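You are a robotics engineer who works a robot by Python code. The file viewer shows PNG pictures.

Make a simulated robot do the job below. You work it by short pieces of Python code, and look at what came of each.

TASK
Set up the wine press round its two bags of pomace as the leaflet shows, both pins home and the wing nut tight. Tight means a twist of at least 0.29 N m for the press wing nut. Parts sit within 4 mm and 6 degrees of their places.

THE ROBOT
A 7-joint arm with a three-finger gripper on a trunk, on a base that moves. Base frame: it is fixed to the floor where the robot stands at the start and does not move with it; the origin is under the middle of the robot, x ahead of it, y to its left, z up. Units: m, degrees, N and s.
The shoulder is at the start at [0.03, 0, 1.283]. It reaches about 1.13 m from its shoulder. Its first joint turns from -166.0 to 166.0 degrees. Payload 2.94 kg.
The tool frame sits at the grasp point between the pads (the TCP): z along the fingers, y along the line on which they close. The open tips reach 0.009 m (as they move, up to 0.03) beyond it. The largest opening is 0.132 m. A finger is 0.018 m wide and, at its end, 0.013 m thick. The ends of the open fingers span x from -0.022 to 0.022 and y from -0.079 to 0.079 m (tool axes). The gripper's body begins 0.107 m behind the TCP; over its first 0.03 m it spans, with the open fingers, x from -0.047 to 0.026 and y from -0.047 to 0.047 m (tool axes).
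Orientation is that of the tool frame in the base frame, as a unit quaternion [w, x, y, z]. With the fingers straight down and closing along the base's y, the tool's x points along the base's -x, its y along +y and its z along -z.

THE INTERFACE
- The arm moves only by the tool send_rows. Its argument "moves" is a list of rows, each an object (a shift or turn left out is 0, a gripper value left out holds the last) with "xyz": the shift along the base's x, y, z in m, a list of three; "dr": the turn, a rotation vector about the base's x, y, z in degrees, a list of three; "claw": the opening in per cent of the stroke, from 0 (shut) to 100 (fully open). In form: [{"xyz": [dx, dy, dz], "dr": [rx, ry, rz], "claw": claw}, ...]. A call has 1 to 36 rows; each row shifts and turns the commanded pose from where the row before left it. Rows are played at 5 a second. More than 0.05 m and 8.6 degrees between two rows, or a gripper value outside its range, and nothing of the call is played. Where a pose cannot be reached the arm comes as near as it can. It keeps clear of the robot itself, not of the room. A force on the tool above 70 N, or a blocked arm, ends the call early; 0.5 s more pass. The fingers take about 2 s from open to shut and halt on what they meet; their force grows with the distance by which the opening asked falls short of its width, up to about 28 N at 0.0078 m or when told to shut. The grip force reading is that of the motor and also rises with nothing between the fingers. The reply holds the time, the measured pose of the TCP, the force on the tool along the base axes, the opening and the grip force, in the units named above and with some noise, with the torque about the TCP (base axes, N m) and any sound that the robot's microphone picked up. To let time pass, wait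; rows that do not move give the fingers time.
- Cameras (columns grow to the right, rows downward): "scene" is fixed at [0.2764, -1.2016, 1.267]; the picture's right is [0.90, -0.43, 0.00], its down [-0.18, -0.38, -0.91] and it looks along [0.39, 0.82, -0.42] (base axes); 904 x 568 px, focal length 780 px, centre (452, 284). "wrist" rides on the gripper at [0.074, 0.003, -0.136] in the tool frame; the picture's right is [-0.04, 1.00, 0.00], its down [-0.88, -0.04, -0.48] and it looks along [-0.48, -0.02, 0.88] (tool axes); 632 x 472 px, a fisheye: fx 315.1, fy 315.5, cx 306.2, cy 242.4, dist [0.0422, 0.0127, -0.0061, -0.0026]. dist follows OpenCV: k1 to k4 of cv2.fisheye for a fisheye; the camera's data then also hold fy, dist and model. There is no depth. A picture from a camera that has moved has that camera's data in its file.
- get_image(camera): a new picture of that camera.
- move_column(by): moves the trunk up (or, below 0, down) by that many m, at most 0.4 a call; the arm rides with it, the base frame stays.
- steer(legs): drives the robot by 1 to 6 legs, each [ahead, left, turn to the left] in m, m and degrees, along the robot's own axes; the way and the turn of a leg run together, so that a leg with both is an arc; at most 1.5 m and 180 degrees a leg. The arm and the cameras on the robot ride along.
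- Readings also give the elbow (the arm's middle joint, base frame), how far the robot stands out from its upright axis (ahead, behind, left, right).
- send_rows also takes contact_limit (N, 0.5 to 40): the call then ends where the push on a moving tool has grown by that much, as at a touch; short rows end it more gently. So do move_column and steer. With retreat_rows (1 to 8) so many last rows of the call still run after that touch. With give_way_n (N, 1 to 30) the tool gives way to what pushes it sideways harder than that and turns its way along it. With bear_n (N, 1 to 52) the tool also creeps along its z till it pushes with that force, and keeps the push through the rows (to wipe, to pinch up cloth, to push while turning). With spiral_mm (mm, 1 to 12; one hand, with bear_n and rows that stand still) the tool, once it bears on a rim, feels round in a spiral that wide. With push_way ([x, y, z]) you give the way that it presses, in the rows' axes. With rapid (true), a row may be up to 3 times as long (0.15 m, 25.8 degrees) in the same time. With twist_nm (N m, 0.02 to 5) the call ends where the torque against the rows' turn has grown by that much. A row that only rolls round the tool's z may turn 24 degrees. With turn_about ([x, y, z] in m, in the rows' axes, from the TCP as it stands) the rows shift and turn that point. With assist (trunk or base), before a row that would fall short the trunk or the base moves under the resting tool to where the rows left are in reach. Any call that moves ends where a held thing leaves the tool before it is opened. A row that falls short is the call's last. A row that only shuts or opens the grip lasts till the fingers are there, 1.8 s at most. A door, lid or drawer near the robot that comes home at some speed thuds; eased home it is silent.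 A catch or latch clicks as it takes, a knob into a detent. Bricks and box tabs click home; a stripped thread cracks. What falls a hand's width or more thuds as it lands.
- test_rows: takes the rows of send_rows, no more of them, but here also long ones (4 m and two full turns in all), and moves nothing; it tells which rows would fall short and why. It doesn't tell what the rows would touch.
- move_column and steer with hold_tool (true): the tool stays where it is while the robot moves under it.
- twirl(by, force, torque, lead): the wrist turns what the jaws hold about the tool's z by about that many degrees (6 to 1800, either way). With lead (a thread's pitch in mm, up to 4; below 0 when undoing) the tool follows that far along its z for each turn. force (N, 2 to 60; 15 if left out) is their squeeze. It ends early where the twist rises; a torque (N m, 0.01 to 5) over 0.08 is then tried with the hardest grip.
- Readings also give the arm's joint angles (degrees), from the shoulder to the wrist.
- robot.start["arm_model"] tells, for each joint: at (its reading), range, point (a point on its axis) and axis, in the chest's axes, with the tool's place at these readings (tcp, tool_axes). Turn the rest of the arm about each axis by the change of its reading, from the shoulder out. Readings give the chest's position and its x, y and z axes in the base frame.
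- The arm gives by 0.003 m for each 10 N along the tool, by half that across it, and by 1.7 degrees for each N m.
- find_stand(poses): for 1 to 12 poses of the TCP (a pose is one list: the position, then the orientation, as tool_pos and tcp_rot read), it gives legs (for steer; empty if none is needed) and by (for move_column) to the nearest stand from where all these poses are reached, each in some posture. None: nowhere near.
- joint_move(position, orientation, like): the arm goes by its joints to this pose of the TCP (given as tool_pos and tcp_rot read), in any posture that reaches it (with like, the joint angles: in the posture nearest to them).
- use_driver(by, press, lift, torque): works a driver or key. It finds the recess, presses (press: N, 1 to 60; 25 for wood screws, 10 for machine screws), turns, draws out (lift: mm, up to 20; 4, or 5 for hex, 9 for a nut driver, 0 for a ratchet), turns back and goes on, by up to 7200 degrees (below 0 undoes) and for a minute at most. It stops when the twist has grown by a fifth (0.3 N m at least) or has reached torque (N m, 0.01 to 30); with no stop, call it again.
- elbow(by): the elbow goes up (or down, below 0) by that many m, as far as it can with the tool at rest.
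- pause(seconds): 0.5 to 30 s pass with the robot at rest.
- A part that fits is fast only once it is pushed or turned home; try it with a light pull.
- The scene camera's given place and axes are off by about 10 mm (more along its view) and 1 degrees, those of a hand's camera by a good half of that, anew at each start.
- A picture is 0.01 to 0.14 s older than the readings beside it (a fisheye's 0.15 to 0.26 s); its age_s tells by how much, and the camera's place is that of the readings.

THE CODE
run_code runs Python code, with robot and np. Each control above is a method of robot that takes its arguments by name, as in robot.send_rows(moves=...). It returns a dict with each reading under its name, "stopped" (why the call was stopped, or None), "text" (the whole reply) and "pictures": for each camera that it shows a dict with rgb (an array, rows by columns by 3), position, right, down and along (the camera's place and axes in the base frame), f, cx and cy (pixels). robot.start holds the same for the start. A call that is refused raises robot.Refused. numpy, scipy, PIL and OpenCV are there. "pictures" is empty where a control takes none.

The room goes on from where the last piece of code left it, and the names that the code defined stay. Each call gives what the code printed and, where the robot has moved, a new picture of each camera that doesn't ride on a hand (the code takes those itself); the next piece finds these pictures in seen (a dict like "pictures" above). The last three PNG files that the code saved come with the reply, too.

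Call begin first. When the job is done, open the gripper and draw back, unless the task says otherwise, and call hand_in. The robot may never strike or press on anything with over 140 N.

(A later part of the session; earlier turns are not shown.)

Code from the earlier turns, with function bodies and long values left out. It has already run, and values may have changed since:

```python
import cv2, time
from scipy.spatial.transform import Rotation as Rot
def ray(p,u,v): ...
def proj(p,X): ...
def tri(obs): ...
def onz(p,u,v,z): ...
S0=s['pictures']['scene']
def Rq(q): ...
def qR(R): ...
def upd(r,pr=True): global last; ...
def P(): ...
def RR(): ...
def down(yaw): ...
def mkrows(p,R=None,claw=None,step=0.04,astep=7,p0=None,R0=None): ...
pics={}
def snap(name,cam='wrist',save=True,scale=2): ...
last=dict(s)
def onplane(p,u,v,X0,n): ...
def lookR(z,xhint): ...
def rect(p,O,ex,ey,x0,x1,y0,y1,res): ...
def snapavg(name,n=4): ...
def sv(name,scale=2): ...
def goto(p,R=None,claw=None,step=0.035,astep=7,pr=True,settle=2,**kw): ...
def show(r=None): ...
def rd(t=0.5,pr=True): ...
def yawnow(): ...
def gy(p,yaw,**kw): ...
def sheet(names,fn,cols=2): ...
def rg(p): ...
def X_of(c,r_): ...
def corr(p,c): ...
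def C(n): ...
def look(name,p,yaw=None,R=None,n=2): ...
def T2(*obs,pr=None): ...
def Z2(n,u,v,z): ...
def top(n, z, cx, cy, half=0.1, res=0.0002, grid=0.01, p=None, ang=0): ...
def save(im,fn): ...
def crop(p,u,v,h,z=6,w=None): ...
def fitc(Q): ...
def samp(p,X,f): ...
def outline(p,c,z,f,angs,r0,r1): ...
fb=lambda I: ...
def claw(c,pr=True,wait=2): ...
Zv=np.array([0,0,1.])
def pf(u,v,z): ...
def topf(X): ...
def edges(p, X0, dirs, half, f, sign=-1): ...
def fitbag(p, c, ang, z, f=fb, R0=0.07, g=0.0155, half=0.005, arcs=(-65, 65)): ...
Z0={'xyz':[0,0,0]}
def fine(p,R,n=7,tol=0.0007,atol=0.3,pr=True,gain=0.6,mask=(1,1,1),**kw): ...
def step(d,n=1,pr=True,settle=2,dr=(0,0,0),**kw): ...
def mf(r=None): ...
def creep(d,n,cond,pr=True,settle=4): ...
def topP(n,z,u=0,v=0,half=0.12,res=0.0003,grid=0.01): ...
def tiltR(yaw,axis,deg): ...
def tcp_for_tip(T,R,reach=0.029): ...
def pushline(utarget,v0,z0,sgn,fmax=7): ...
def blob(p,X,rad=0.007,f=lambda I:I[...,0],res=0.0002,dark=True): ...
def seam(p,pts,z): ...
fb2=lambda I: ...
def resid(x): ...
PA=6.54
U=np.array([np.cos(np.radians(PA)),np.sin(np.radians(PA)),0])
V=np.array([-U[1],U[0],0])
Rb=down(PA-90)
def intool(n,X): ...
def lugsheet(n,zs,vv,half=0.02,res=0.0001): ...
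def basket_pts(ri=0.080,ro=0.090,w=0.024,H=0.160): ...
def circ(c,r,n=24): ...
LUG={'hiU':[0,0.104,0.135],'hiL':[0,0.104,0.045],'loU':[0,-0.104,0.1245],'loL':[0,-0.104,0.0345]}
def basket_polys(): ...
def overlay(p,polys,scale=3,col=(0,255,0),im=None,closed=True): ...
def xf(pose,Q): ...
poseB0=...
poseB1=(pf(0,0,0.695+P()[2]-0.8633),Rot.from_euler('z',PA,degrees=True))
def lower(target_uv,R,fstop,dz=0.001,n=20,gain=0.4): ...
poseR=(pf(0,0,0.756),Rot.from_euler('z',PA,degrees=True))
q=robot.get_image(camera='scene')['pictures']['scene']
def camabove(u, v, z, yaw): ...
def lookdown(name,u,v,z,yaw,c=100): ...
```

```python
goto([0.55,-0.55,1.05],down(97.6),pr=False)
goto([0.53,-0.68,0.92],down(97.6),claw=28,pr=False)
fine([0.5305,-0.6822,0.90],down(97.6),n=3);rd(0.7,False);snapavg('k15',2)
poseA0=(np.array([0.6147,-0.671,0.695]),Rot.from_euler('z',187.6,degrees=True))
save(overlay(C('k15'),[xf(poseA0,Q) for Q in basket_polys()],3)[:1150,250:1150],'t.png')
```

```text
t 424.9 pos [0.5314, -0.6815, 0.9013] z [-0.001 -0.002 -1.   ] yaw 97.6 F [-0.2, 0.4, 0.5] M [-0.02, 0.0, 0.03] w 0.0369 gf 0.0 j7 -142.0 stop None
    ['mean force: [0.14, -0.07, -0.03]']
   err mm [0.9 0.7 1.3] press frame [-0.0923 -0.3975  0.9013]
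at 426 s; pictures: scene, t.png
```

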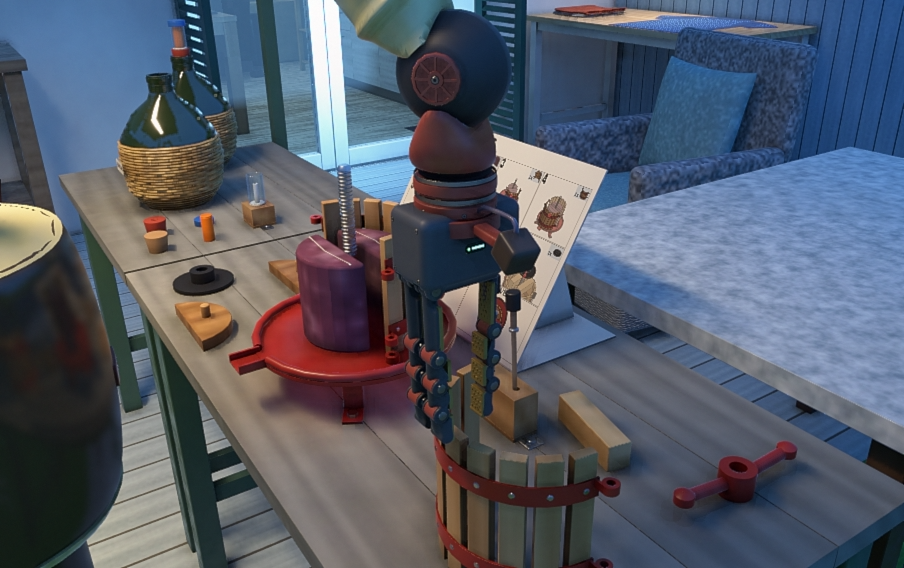

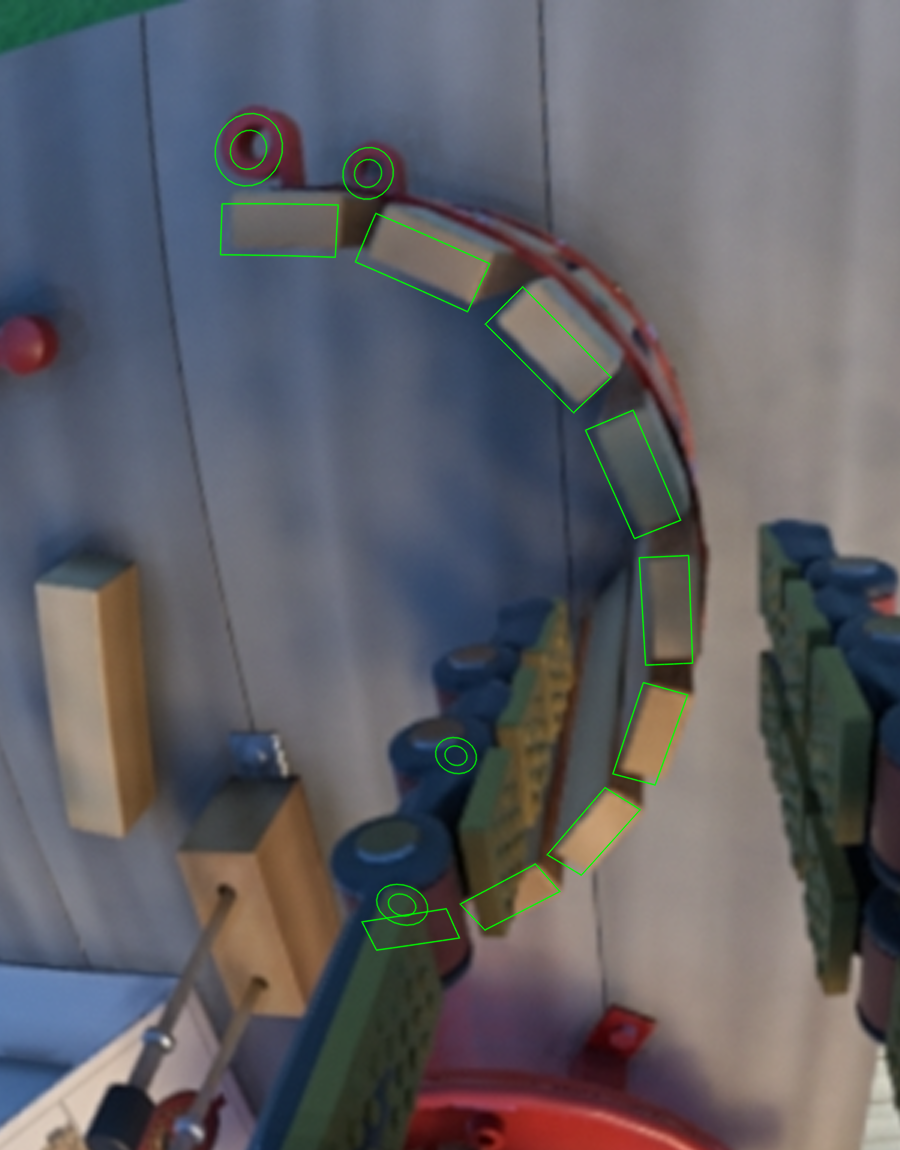

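```python
g=np.array([0.5294,-0.6838,0.8635]);Rg=down(97.6)
goto(g,Rg,contact_limit=5)
fine(g,Rg)
claw(0,wait=4);gp=P()
step([0,0,0.025],5);rd(1)
snapavg('k16',1)
if mf()[2]<-3:
    goto([0.50,-0.68,0.98],Rg,step=0.02,pr=False)
    Rf=down(PA+90)
    goto(pf(-0.16,-0.30,0.99),Rf,step=0.02,pr=False)
    print(robot.test_rows(moves=[{'xyz':(pf(-0.21,-0.2,0.99)-P()).tolist()},{'xyz':(V*0.2).tolist()}])['text'])
    print(last['joint angles'],last['stands out'])
save(overlay(C('k16'),[xf((poseA0[0]+[-0.0011,-0.0016,0]+pics['k16']['tool_pos']-g,poseA0[1]),Q) for Q in basket_polys()],3)[:1150,250:1150],'t.png')
```

```text
t 427.8 pos [0.5304, -0.6839, 0.8621] z [ 0.004  0.007 -1.   ] yaw 97.5 F [0.1, 0.3, 0.6] M [0.0, -0.01, 0.02] w 0.0369 gf 0.0 j7 -143.1 stop None
    ['mean force: [-0.48, 0.14, -0.19]']
t 429.3 pos [0.5297, -0.6838, 0.8641] z [ 0.001  0.002 -1.   ] yaw 97.7 F [-0.5, -0.4, -0.3] M [-0.03, 0.01, 0.0] w 0.0369 gf 0.1 j7 -142.4 stop None
    ['mean force: [0.1, -0.39, -0.39]']
   err mm [0.3 0.  0.6] press frame [-0.0942 -0.3996  0.8641]
t 431.3 pos [0.5297, -0.6843, 0.8639] z [-0.007  0.001 -1.   ] yaw 97.7 F [-0.4, 1.9, 0.4] M [0.13, 0.0, 0.05] w 0.0114 gf 27.7 j7 -142.1 stop None
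    ['mean force: [-0.29, -0.14, 0.25]']
t 432.9 pos [0.53, -0.6848, 0.8895] z [-0.     0.003 -1.   ] yaw 97.7 F [-0.6, -0.1, -4.2] M [-0.04, 0.12, -0.02] w 0.0114 gf 27.6 j7 -142.6 stop None
    ['mean force: [0.13, 0.3, -3.85]']
   press frame [-0.094  -0.4006  0.8895]
t 433.9 pos [0.5301, -0.6847, 0.8896] z [ 0.001  0.002 -1.   ] yaw 97.7 F [-0.3, 0.3, -4.5] M [-0.02, 0.17, -0.02] w 0.0114 gf 28.3 j7 -142.6 stop None
    ['mean force: [-0.08, 0.08, -4.2]']
every row is in reach
[42.7, 2.4, 35.1, 100.9, 0.2, 42.7, -139.4] [0.444, 0.274, 0.3, 0.404]
at 438 s; pictures: scene, t.png
```

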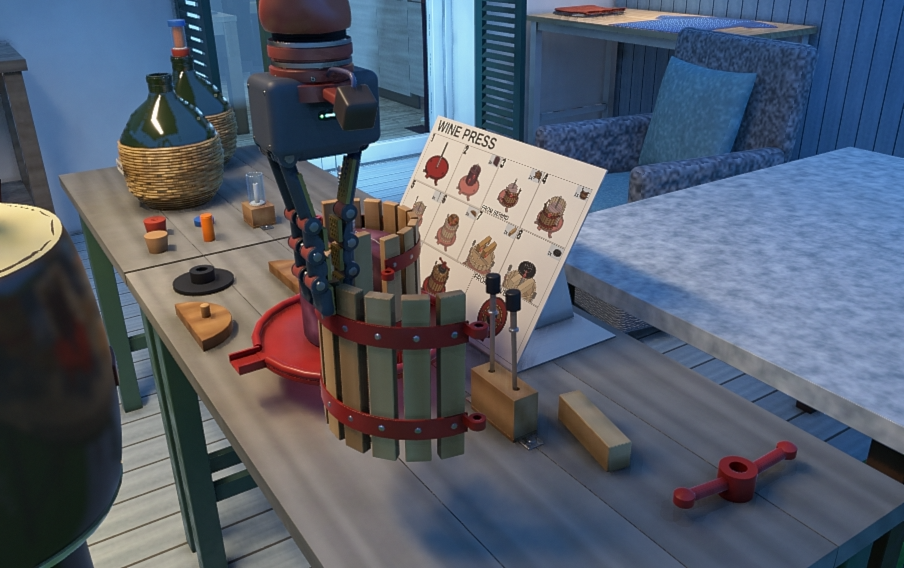

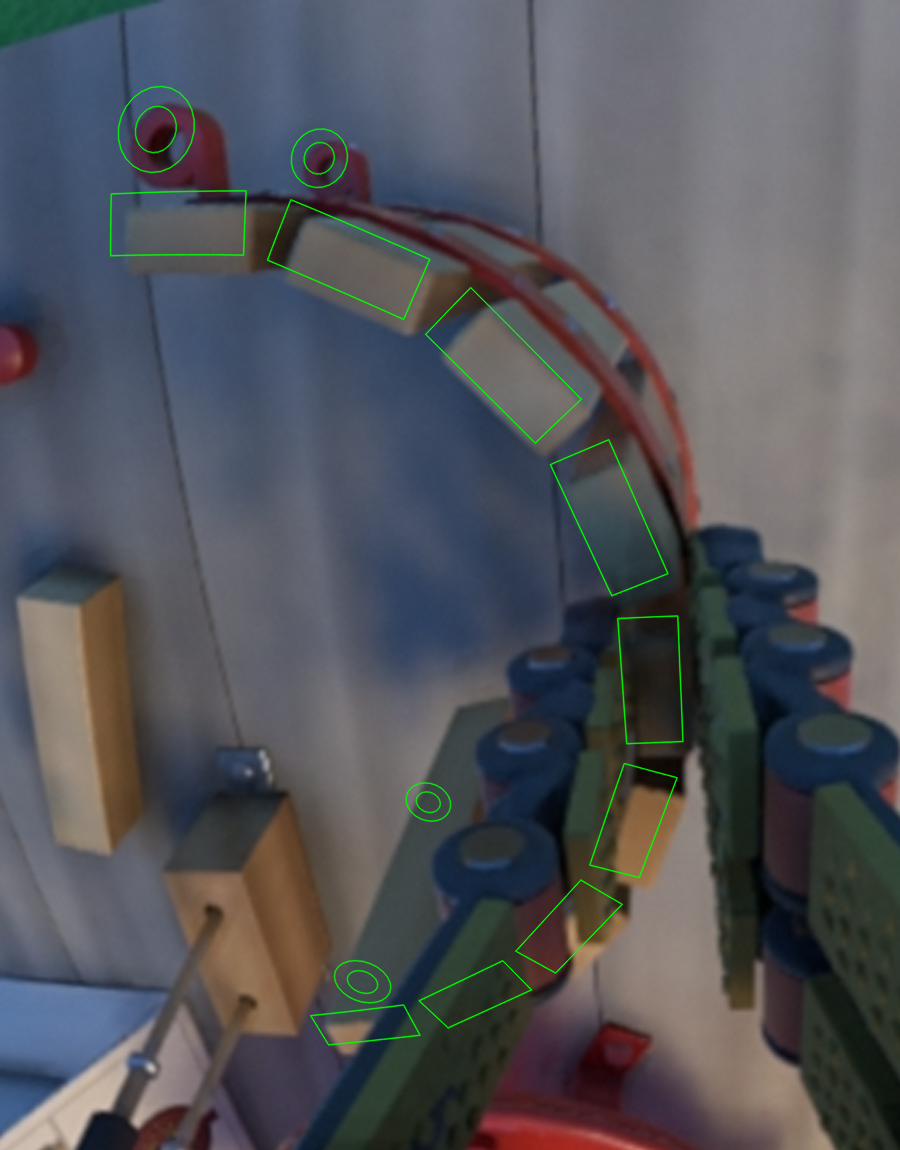

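```python
for n in ('k7','k8','k9','k10','k11','k12','k15','k16','b5','b7','b9'):
    p=pics[n];print(n,intool(n,p['position'])*1000,p['R'].inv().apply(p['along']),p['R'].inv().apply(p['right']))
```

```text
k7 [  71.6101    3.3384 -134.0034] [-0.4758 -0.0203  0.8794] [-0.0438  0.999  -0.0005]
k8 [  71.493     3.4186 -134.103 ] [-0.4748 -0.0207  0.8798] [-0.0423  0.9991  0.0008]
k9 [  72.906     5.3655 -135.9998] [-0.4757 -0.0214  0.8794] [-0.0427  0.9991  0.0011]
k10 [  75.1483    2.337  -136.5376] [-0.4767 -0.0229  0.8788] [-0.0469  0.9989  0.0006]
k11 [  74.6299    3.2419 -136.1962] [-0.476  -0.0188  0.8792] [-0.0429  0.9991 -0.0019]
k12 [  74.9036    3.0896 -134.3855] [-0.4769 -0.0218  0.8786] [-0.044   0.999   0.0008]
k15 [  74.6697    3.7077 -134.3964] [-0.4758 -0.0202  0.8793] [-0.0427  0.9991 -0.0002]
k16 [  72.7661    5.1222 -135.5037] [-0.4772 -0.0184  0.8786] [-0.0422  0.9992 -0.002 ]
b5 [  73.8561    4.5059 -135.1696] [-0.4745 -0.0196  0.88  ] [-0.0443  0.9989 -0.0015]
b7 [  73.7303    3.156  -133.1   ] [-0.4759 -0.0204  0.8793] [-0.0442  0.999  -0.0008]
b9 [  73.5067    2.9253 -136.2791] [-0.4748 -0.0227  0.8798] [-0.0454  0.999   0.0013]
at 438 s; pictures: none, as the robot has not moved
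```

```python
def sc(): return robot.get_image(camera='scene')['pictures']['scene']
def gray(p): return cv2.cvtColor(p['rgb'],cv2.COLOR_RGB2GRAY).astype(np.float32)
def shift(g0,g1,box):
    x0,y0,x1,y1=box;W=np.array([[1,0,x0],[0,1,y0]],np.float32)
    cc,W=cv2.findTransformECC(g0[y0:y1,x0:x1],g1,W,cv2.MOTION_TRANSLATION,(3,60,1e-5),None,3)
    return W[:,2]-[x0,y0]
rd(1,False);g0=gray(sc());p0=P();cum=np.zeros(3);rt=np.array(S0['right']);dep=(p0-S0['position'])@S0['along']
LOG=[]
for d in [1,1,1,1,-1,-1,-1,-1,0.3,0.3,0.3,0.3,-0.6,-0.6]:
    dd=rt*d*0.001;cum+=dd
    upd(robot.send_rows(moves=[{'xyz':dd.tolist()}]+[Z0]*4),False)
    g1=gray(sc());w=robot.get_image(camera='wrist')['pictures']['wrist']
    s1=shift(g0,g1,(303,262,340,322))*dep/780*1000;s2=shift(g0,g1,(335,400,460,450))*dep/780*1000
    Rm=RR().as_matrix();pc=np.array(w['position'])-Rm@[0.074,0.003,-0.1355]
    print('cmd %.1f read %.1f cam %.1f true %.2f bottom %.2f | down read %.1f cam %.1f true %.2f | tilt %.1f'%(cum@rt*1000,(P()-p0)@rt*1000,(pc-p0)@rt*1000,s1[0],s2[0],(P()-p0)@S0['down']*1000,(pc-p0)@S0['down']*1000,s1[1],Rm[:,2]@rt*1000))
```

```text
cmd 1.0 read 0.0 cam -0.3 true 0.04 bottom -0.02 | down read 0.0 cam -0.6 true 0.01 | tilt -4.9
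cmd 2.0 read 1.2 cam 0.8 true 1.15 bottom 1.03 | down read -0.2 cam -1.1 true -0.41 | tilt -4.9
cmd 3.0 read 1.9 cam 1.5 true 2.23 bottom 2.10 | down read -0.6 cam -0.5 true 0.70 | tilt -4.9
cmd 4.0 read 2.2 cam 3.9 true 3.41 bottom 3.20 | down read 0.0 cam 0.4 true 0.44 | tilt -4.9
cmd 3.0 read 2.5 cam 1.7 true 2.40 bottom 2.28 | down read 0.0 cam 0.8 true 0.55 | tilt -4.9
cmd 2.0 read 1.5 cam 1.2 true 1.63 bottom 1.43 | down read 0.4 cam 0.1 true 0.43 | tilt -4.9
cmd 1.0 read 0.8 cam 0.4 true 0.48 bottom 0.45 | down read -0.3 cam -0.1 true 0.34 | tilt -4.9
cmd -0.0 read -0.5 cam -0.7 true -0.46 bottom -0.48 | down read -0.4 cam 0.2 true 0.03 | tilt -4.9
cmd 0.3 read 0.2 cam -0.8 true -0.12 bottom -0.22 | down read 0.8 cam 0.0 true 0.76 | tilt -4.9
cmd 0.6 read 0.2 cam -0.7 true -0.15 bottom -0.25 | down read 0.9 cam 0.1 true 0.88 | tilt -4.9
cmd 0.9 read 0.2 cam -0.7 true -0.16 bottom -0.25 | down read 0.9 cam 0.1 true 0.88 | tilt -4.9
cmd 1.2 read -0.1 cam 0.8 true 0.97 bottom 0.81 | down read 0.3 cam -0.4 true 0.46 | tilt -4.9
cmd 0.6 read 1.1 cam -1.1 true -0.08 bottom -0.16 | down read 0.7 cam 0.3 true 0.58 | tilt -4.9
cmd -0.0 read 1.1 cam -1.1 true -0.10 bottom -0.18 | down read 0.7 cam 0.3 true 0.58 | tilt -4.9
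at 454 s; pictures: scene
```

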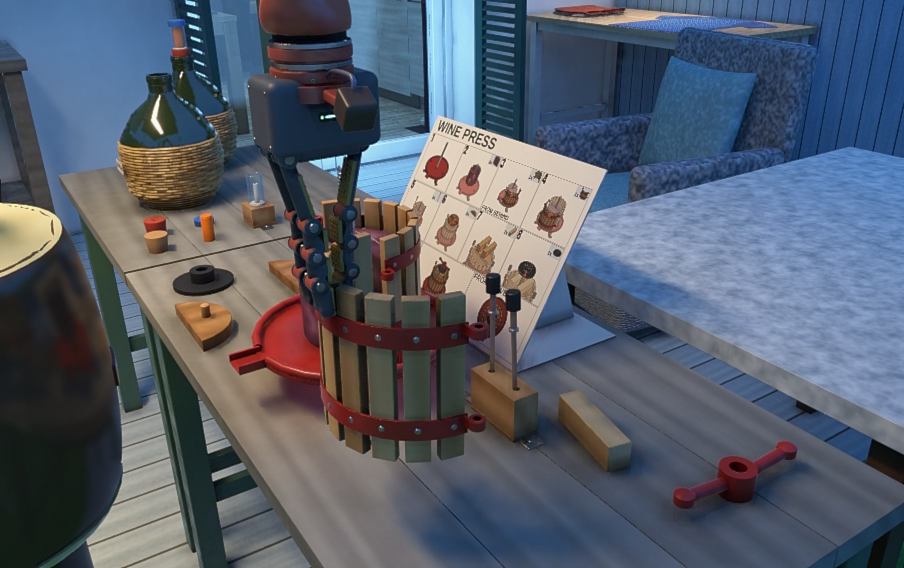

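```python
offs=np.array([intool(n,p['position']) for n,p in pics.items() if p.get('R') is not None and n[0] in 'bck']);CAMOFF=offs.mean(0);print(CAMOFF,offs.std(0),len(offs))
KF={'x':np.array(last['tool_pos']),'P':np.ones(3)*0.0008**2,'z':np.array(last['tool_pos']),'F':mf()}
def P(): return KF['x'].copy()
def upd(r,pr=True,cmd=None,path=0,rot=0):
    global last
    if 'tool_pos' in r:
        last=r;z=np.array(r['tool_pos']);F=mf(r)
        if cmd is None: 
            if np.linalg.norm(z-KF['z'])>0.0015: KF['P']=KF['P']+np.linalg.norm(z-KF['z'])**2
        else:
            KF['x']=KF['x']+cmd
            if path>0 or rot>0: KF['P']=KF['P']+0.0002**2+(0.008*path)**2+(0.00002*rot)**2
        dF=F-KF['F'];dF=np.where(abs(dF)>1.5,dF,0);KF['P']=KF['P']+(np.array([0.00015,0.00015,0.0003])*dF)**2
        if r['stopped'] or np.linalg.norm(z-KF['x'])>0.0045: KF['P']=KF['P']+0.01**2
        if np.linalg.norm(z-KF['z'])>0.0004 or KF['P'].max()>0.002**2:
            K=KF['P']/(KF['P']+0.0009**2);KF['x']=KF['x']+K*(z-KF['x']);KF['P']=KF['P']*(1-K)
        KF['z']=z;KF['F']=F
    if pr: show(r)
    return r
def SR(moves,pr=False,**kw):
    r=robot.send_rows(moves=moves,**kw)
    D=np.array([m.get('xyz',[0,0,0]) for m in moves],float);rot=sum(np.linalg.norm(m.get('dr',[0,0,0])) for m in moves)
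    if any(k in kw for k in('bear_n','give_way_n','turn_about')): KF['P']=KF['P']+0.01**2
    return upd(r,pr,D.sum(0),np.linalg.norm(D,axis=1).sum(),rot)
def goto(p,R=None,claw=None,step=0.035,astep=7,pr=True,settle=3,**kw):
    rows=mkrows(p,R,claw,step,astep)+[Z0]*settle
    while rows:
        r=SR(rows[:36],pr and len(rows)<=36,**kw);rows=rows[36:]
        if r['stopped']:
            if not pr or rows: show()
            break
    return r
def fine(p,R,n=5,tol=0.0004,atol=0.3,pr=True,**kw):
    p=np.array(p,float)
    if np.linalg.norm(p-P())>0.004 or np.degrees((R*RR().inv()).magnitude())>2: goto(p,R,pr=False,**kw)
    for i in range(n):
        d=p-P();rv=(R*RR().inv()).as_rotvec(degrees=True)
        if np.linalg.norm(d)<tol and np.linalg.norm(rv)<atol: break
        r=SR([{'xyz':d.tolist(),'dr':(rv*0.6).tolist()}]+[Z0]*3,**kw)
        if r['stopped']: break
    if pr: show();print('   est err mm',np.round((P()-p)*1000,1),'sd',np.round(np.sqrt(KF['P'])*1000,1),'press frame',topf(P()))
def step(d,n=1,pr=True,settle=3,dr=(0,0,0),**kw):
    d=np.array(d,float)/n
    r=SR([{'xyz':d.tolist(),'dr':(np.array(dr)/n).tolist()}]*n+[Z0]*settle,pr,**kw)
    if pr: print('   press frame',topf(P()))
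    return r
def claw(c,pr=True,wait=2): return SR([{'claw':c}]+[Z0]*wait,pr)
def creep(d,n,cond,pr=True,settle=4,**kw):
    for i in range(n):
        r=SR([{'xyz':list(map(float,d))}]+[Z0]*settle,**kw)
        if pr: print(topf(P()),'F',mf(),'M',r['moment'],r['stopped'] or '')
        if cond(mf()) or r['stopped']: break
def lower(target_uv,R,fstop,dz=0.001,n=20,gain=0.7):
    for i in range(n):
        q=topf(P());d=U*(target_uv[0]-q[0])*gain+V*(target_uv[1]-q[1])*gain-Zv*dz
        r=SR([{'xyz':d.tolist()}]+[Z0]*4)
        print(topf(P()),'F',mf(),'M',r['moment'],r['stopped'] or '')
        if mf()[2]>fstop or r['stopped']: break
def snapavg(name,n=2):
    time.sleep(0.3)
    ps=[robot.get_image(camera='wrist')['pictures']['wrist'] for _ in range(n)]
    p=dict(ps[-1]);p['rgb']=np.mean([q['rgb'] for q in ps],0).round().astype(np.uint8)
    p['tool_pos']=P();p['R']=RR();p['raw_position']=np.array(p['position'])
    w=(KF['P']+0.0003**2)/(KF['P']+0.0003**2+0.0008**2);e_=P()+RR().apply(CAMOFF)
    p['position']=e_+w*(p['raw_position']-e_)
    pics[name]=p;return p
Rf=down(PA+90)
goto(pf(-0.185,-0.22,0.99),Rf,step=0.02,pr=False)
goto(pf(-0.185,0,0.975),Rf,step=0.02)
goto(pf(-0.135,0,0.965),Rf,step=0.01)
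fine(pf(-0.112,0,0.955),Rf,contact_limit=4);rd(0.5,False)
snapavg('k17',2);sv('k17')
```

```text
[ 0.0739  0.0035 -0.1353] [0.0009 0.0009 0.001 ] 45
t 459.0 pos [0.3919, -0.2961, 0.9768] z [ 0.001  0.001 -1.   ] yaw 96.3 F [-0.1, -0.4, -4.1] M [-0.01, 0.15, -0.03] w 0.0109 gf 27.7 j7 -104.7 stop None
    ['mean force: [0.11, 0.69, -4.07]']
t 460.9 pos [0.4455, -0.2925, 0.9648] z [ 0.006  0.    -1.   ] yaw 97.1 F [-0.4, -0.1, -4.3] M [-0.02, 0.14, -0.01] w 0.0109 gf 28.2 j7 -103.7 stop None
    ['mean force: [0.01, 0.29, -4.16]']
t 463.6 pos [0.4663, -0.289, 0.955] z [-0.001 -0.004 -1.   ] yaw 96.5 F [0.3, 0.4, -4.1] M [-0.01, 0.13, -0.01] w 0.0109 gf 28.4 j7 -102.0 stop None
    ['mean force: [0.07, -0.11, -4.18]']
   est err mm [-0.1 -0.   0. ] sd [0.5 0.5 0.5] press frame [-0.1121 -0.      0.955 ]
at 464 s; pictures: scene, k17.png
```

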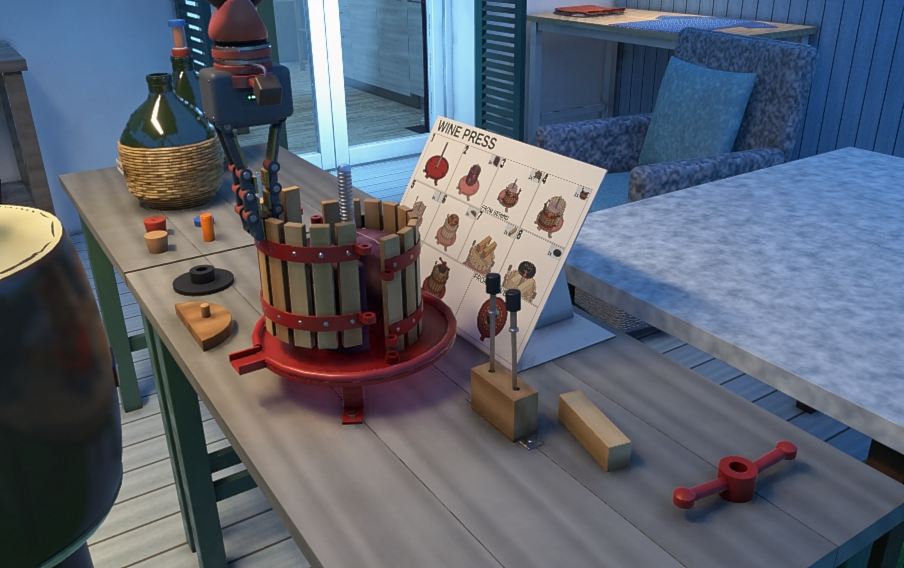

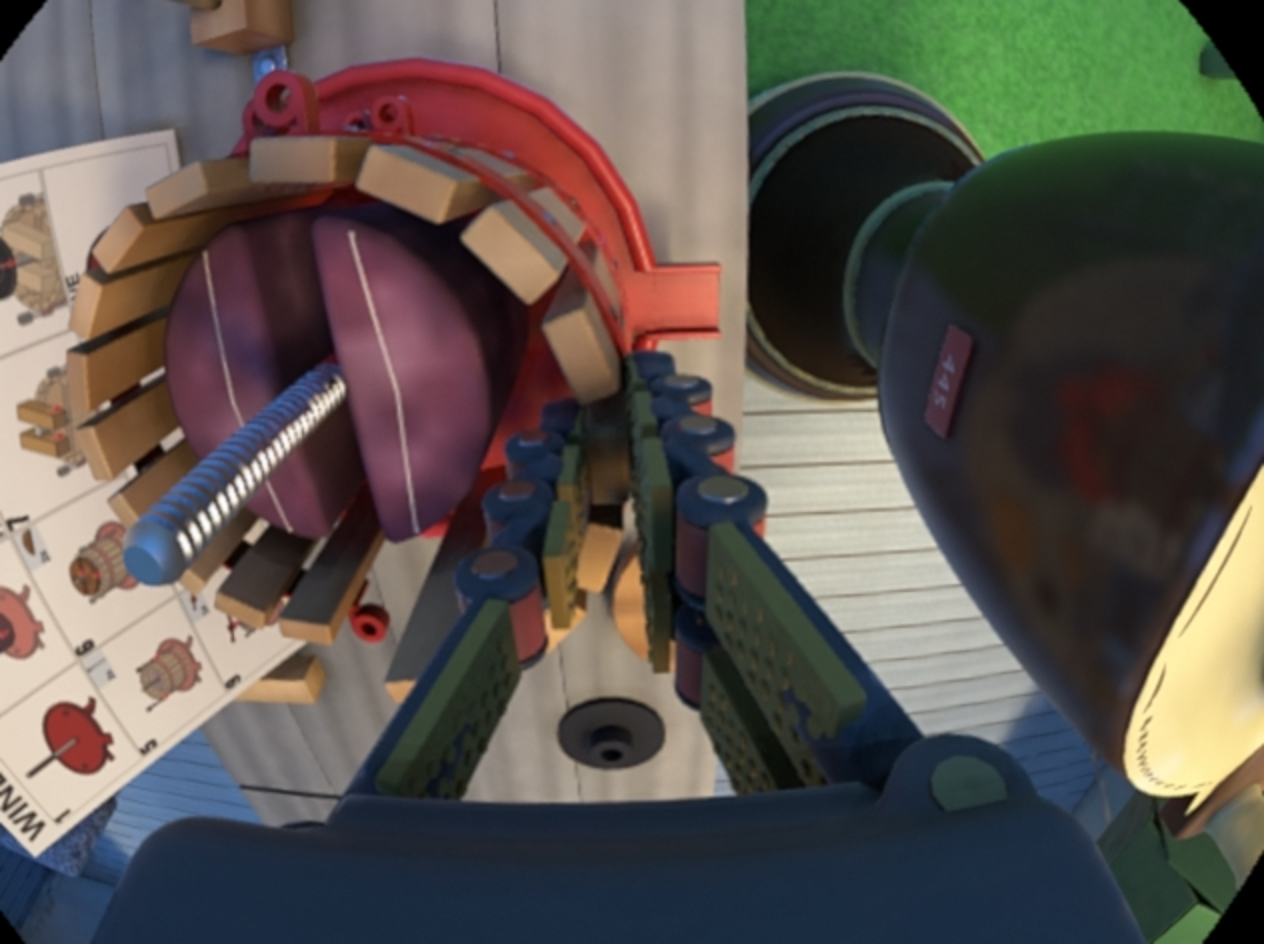

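```python
goto(pf(-0.109,-0.001,0.931),Rf,contact_limit=4,step=0.006)
fine(pf(-0.109,-0.001,0.930),Rf)
lower((-0.109,-0.001),Rf,-2.8)
rd(0.5)
snapavg('k18',2)
def bpose(u,v,z,ang): return (pf(u,v,z),Rot.from_euler('z',PA+ang,degrees=True))
q=topf(P())
im=overlay(C('k18'),[xf(bpose(q[0]+0.0844,q[1]+0.001,0.756,180),Q) for Q in basket_polys()],3)
im=overlay(C('k18'),[xf(poseR,Q) for Q in basket_polys()]+[circ(pf(0,-0.104,0.7655),r) for r in (0.0043,0.008)],3,(0,255,255),im)
save(im[:1150,50:1150],'t.png')
save(crop(sc(),382,315,60,8,50),'t3.png')
```

```text
t 465.9 pos [0.4694, -0.2878, 0.9291] z [-0.     0.006 -1.   ] yaw 96.3 F [0.3, 0.5, -3.7] M [-0.02, 0.15, -0.05] w 0.0109 gf 28.2 j7 -102.9 stop None
    ['mean force: [0.34, 0.12, -4.24]']
t 469.7 pos [0.4697, -0.2885, 0.9304] z [ 0.003 -0.003 -1.   ] yaw 96.5 F [-0.1, 0.1, -4.1] M [-0.01, 0.13, 0.02] w 0.0109 gf 28.1 j7 -102.1 stop None
    ['mean force: [0.38, 0.2, -4.18]']
   est err mm [0.  0.3 0.1] sd [0.5 0.5 0.5] press frame [-0.109  -0.0007  0.9301]
[-0.1087 -0.0006  0.9294] F [-0.2   0.35 -4.1 ] M [0.01, 0.11, 0.04] 
[-0.1087 -0.0009  0.9286] F [ 0.05  0.13 -4.05] M [-0.03, 0.14, 0.01] 
[-0.109  -0.0008  0.9276] F [ 0.09  0.11 -4.32] M [-0.01, 0.14, 0.02] 
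[-0.1087 -0.001   0.9267] F [ 0.2   0.27 -4.2 ] M [-0.02, 0.16, 0.0] 
[-0.1088 -0.0012  0.9258] F [-0.02 -0.05 -3.87] M [0.08, 0.11, 0.0] 
[-0.1091 -0.001   0.9247] F [ 0.19 -0.74 -2.23] M [0.06, 0.01, -0.01] 
t 476.7 pos [0.4691, -0.2896, 0.9247] z [ 0.006 -0.003 -1.   ] yaw 96.3 F [-1.0, -0.3, -2.9] M [0.05, 0.04, -0.04] w 0.0109 gf 27.5 j7 -102.4 stop None
    ['mean force: [0.15, -0.54, -2.31]']
at 477 s; pictures: scene, t.png, t3.png
```

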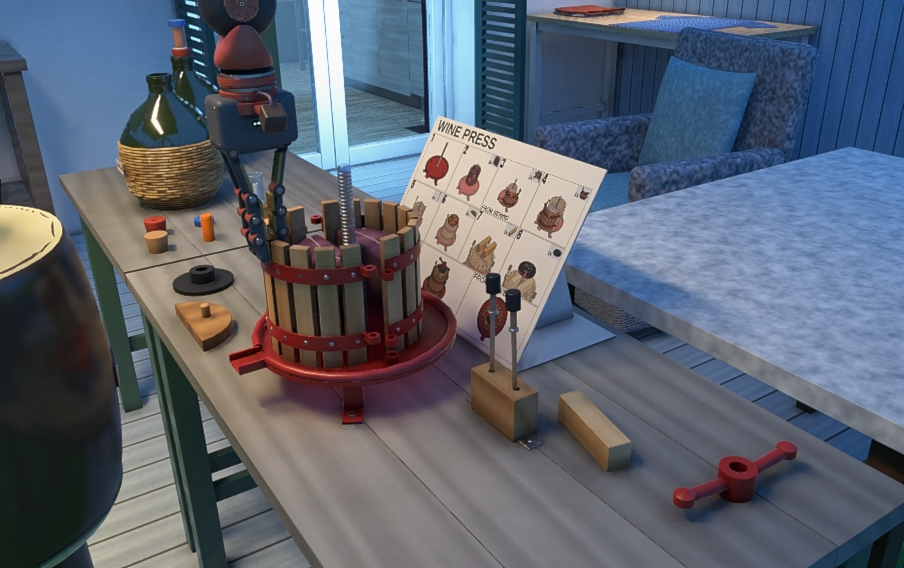

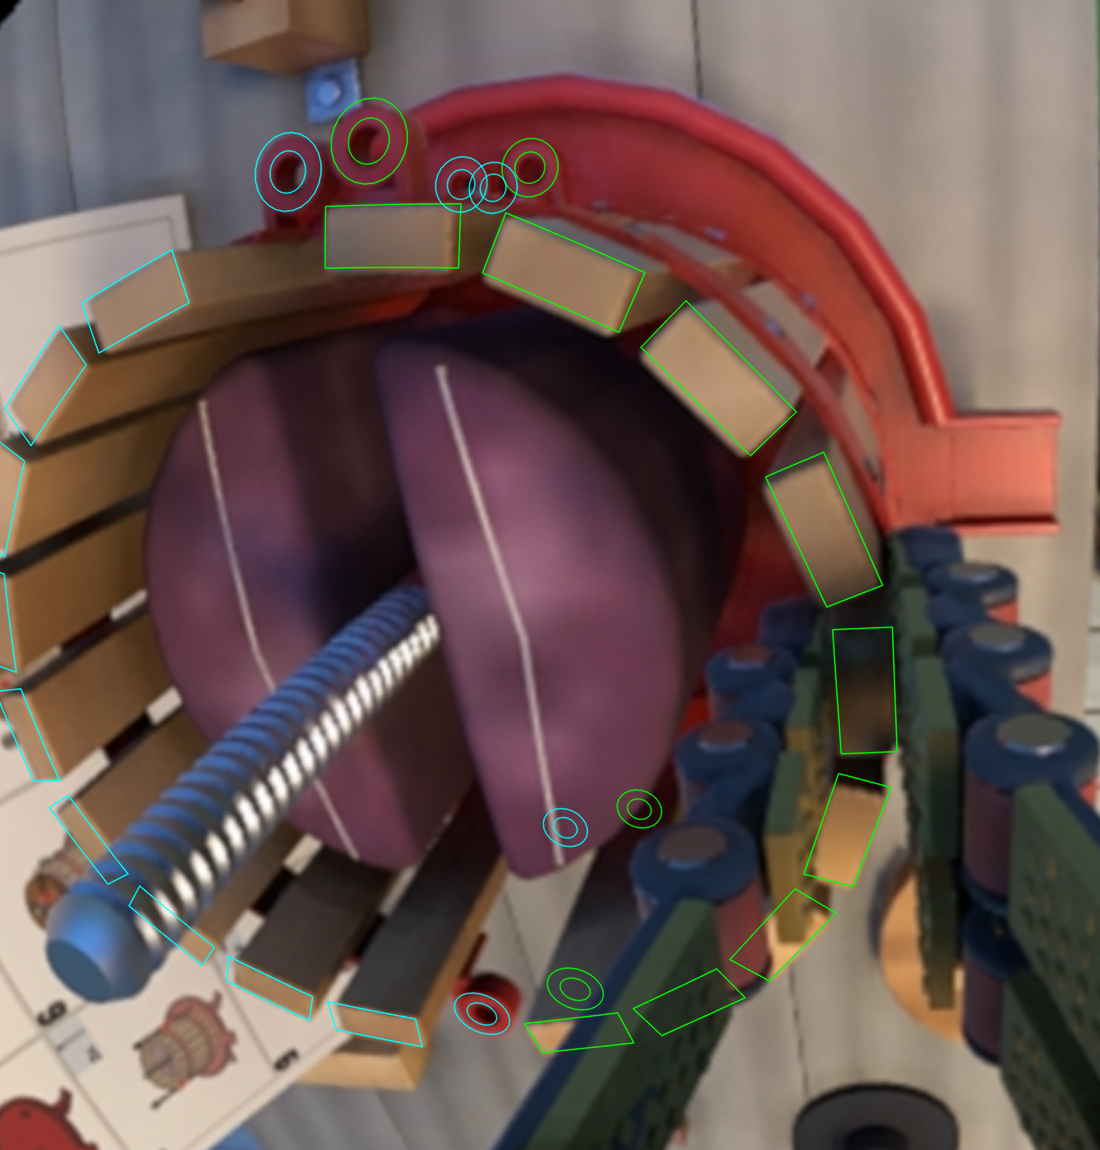

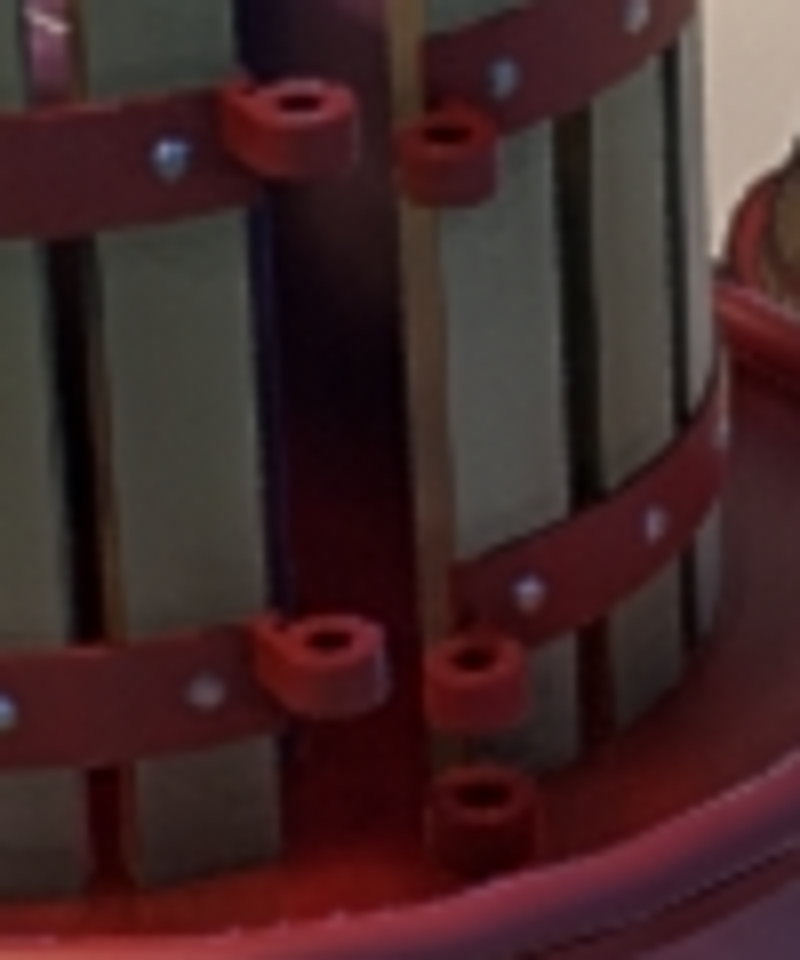

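```python
def slide(ut,vt,dmax=0.002,fmax=2.6):
    for i in range(20):
        q=topf(P());rem=ut-q[0]
        if abs(rem)<0.0004: break
        d=np.clip(rem,-dmax,dmax)
        r=SR([{'xyz':(U*d+V*(vt-q[1])*0.6).tolist()}]+[Z0]*4)
        print(topf(P()),mf(),r['moment'])
        if np.hypot(*mf()[:2])>fmax or r['stopped']: break
slide(-0.096,-0.001)
def chk(name,zoom=True):
    snapavg(name,2);q=topf(P())
    im=overlay(C(name),[xf(bpose(q[0]+0.0844,q[1]+0.001,0.756,180),Q) for Q in basket_polys()],3)
    im=overlay(C(name),[xf(poseR,Q) for Q in basket_polys()]+[circ(pf(0,-0.104,0.7655),r) for r in (0.0043,0.008)],3,(0,255,255),im)
    save(im[:1150,50:1150],'t.png')
    save(crop(sc(),382,315,60,8,50),'t3.png')
chk('k19')
```

```text
[-0.1071 -0.0008  0.9244] [-0.21  0.04 -2.19] [-0.01, 0.0, -0.04]
[-0.1049 -0.001   0.9243] [-0.24 -0.06 -1.94] [0.02, -0.01, 0.0]
[-0.1027 -0.0009  0.9243] [ 0.14 -0.15 -2.79] [0.07, 0.07, -0.01]
[-0.1007 -0.0008  0.9242] [-0.34 -0.05 -1.91] [-0.03, 0.05, -0.01]
[-0.0989 -0.001   0.9245] [-1.04 -0.23 -1.28] [-0.05, 0.04, 0.0]
[-0.097  -0.0011  0.9247] [-0.02 -0.2  -3.77] [-0.03, 0.12, -0.01]
[-0.0961 -0.0011  0.9246] [-0.19 -0.11 -2.84] [0.07, 0.02, 0.01]
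at 484 s; pictures: scene, t.png, t3.png
```

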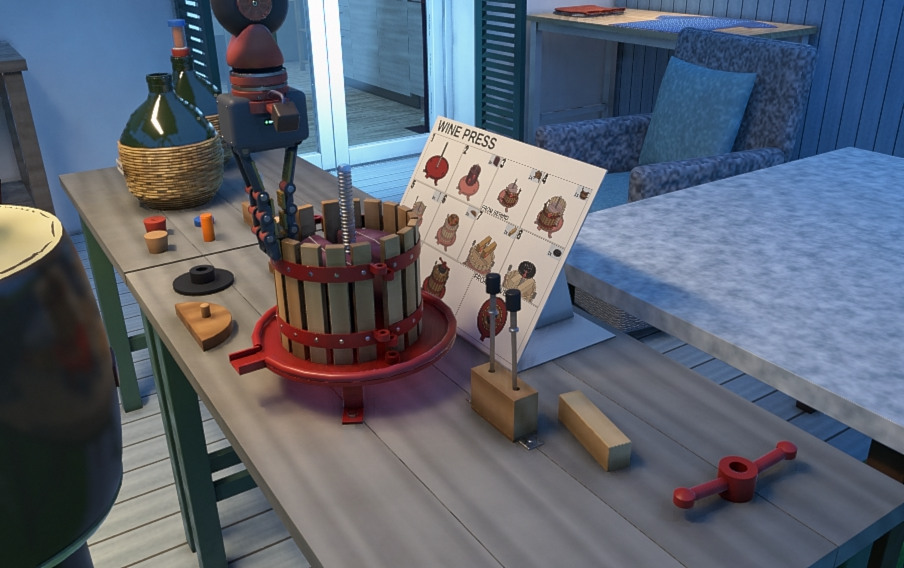

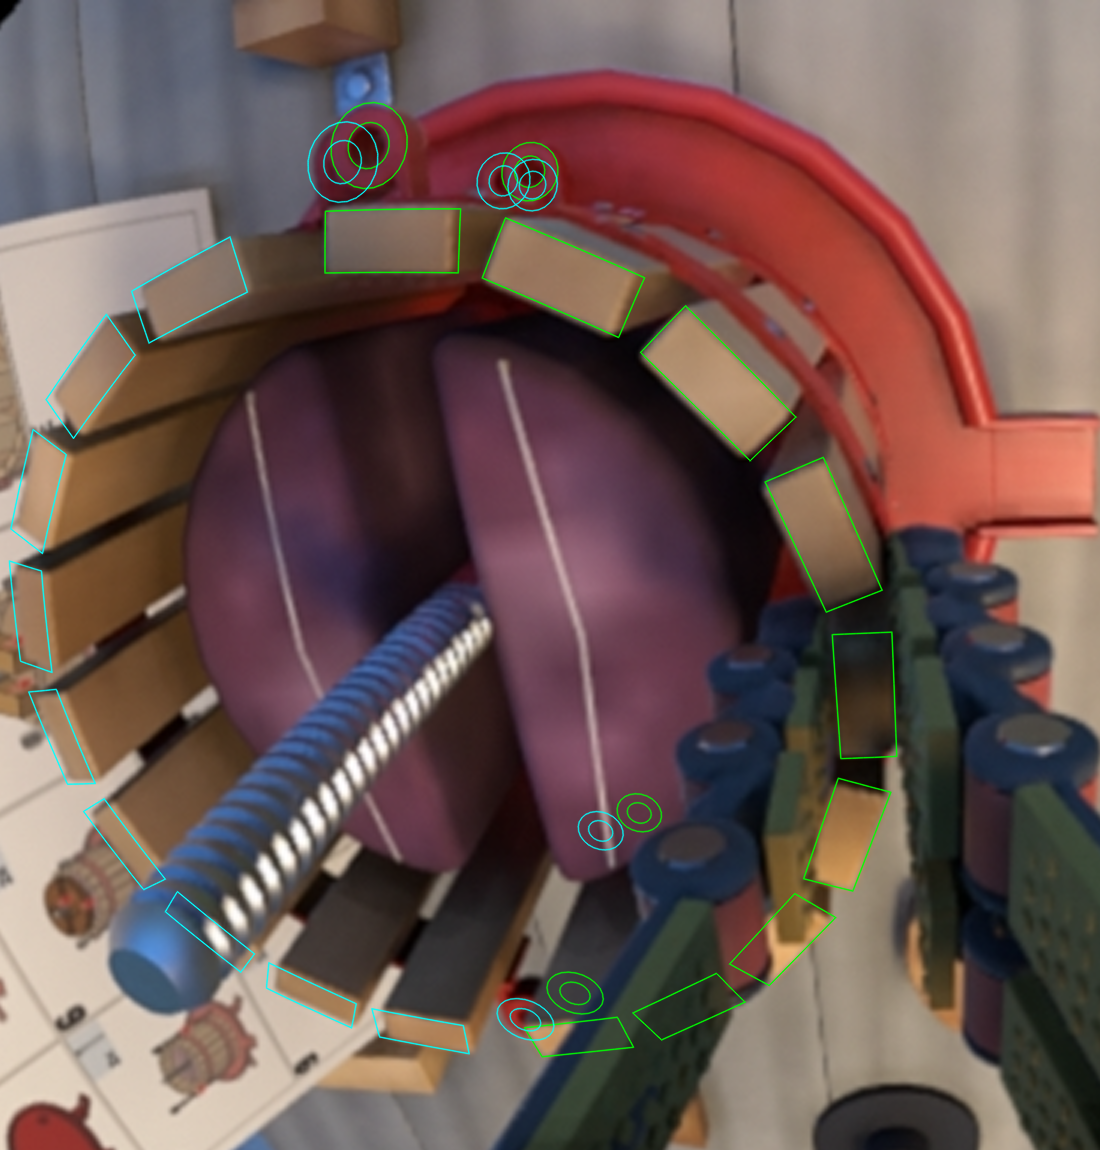

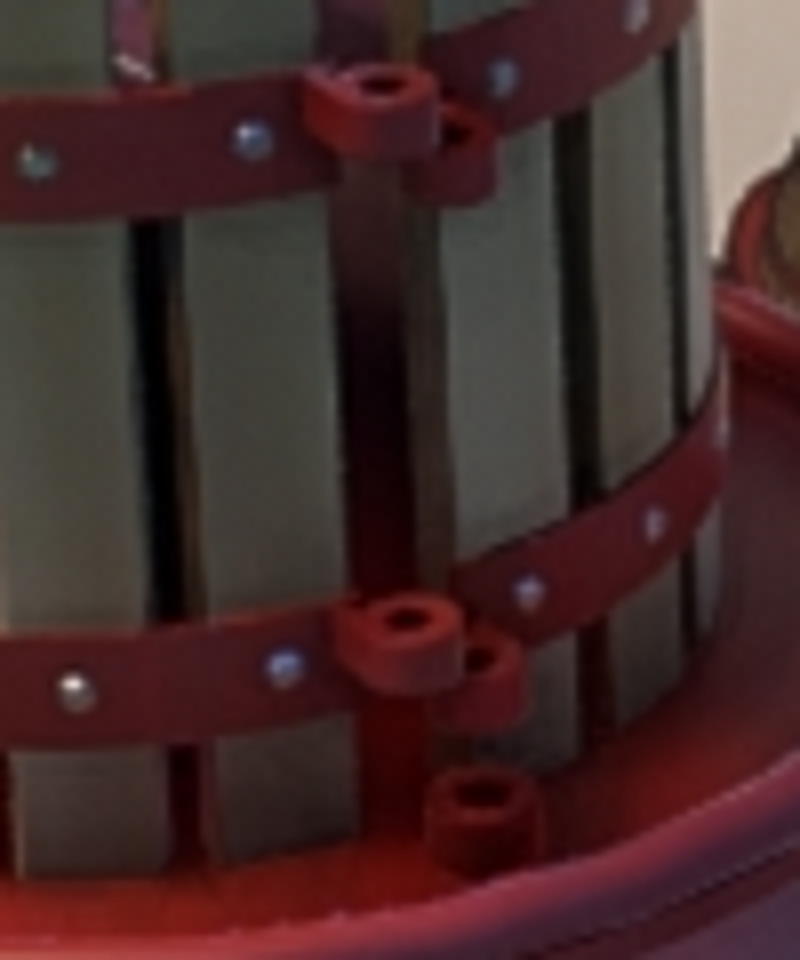

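```python
slide(-0.0853,-0.0012)
chk('k20')
```

```text
[-0.094  -0.0011  0.9249] [-0.37 -0.26 -1.73] [-0.1, -0.04, 0.03]
[-0.0919 -0.0013  0.9252] [-0.01  0.1  -3.66] [-0.09, 0.07, -0.02]
[-0.09   -0.0013  0.9251] [-0.54  0.12 -2.28] [-0.04, 0.01, -0.02]
[-0.0878 -0.0013  0.925 ] [-0.51  0.07 -1.99] [0.04, 0.06, 0.01]
[-0.0856 -0.0014  0.925 ] [-0.91 -0.07 -1.89] [-0.03, 0.04, 0.02]
at 490 s; pictures: scene, t.png, t3.png
```

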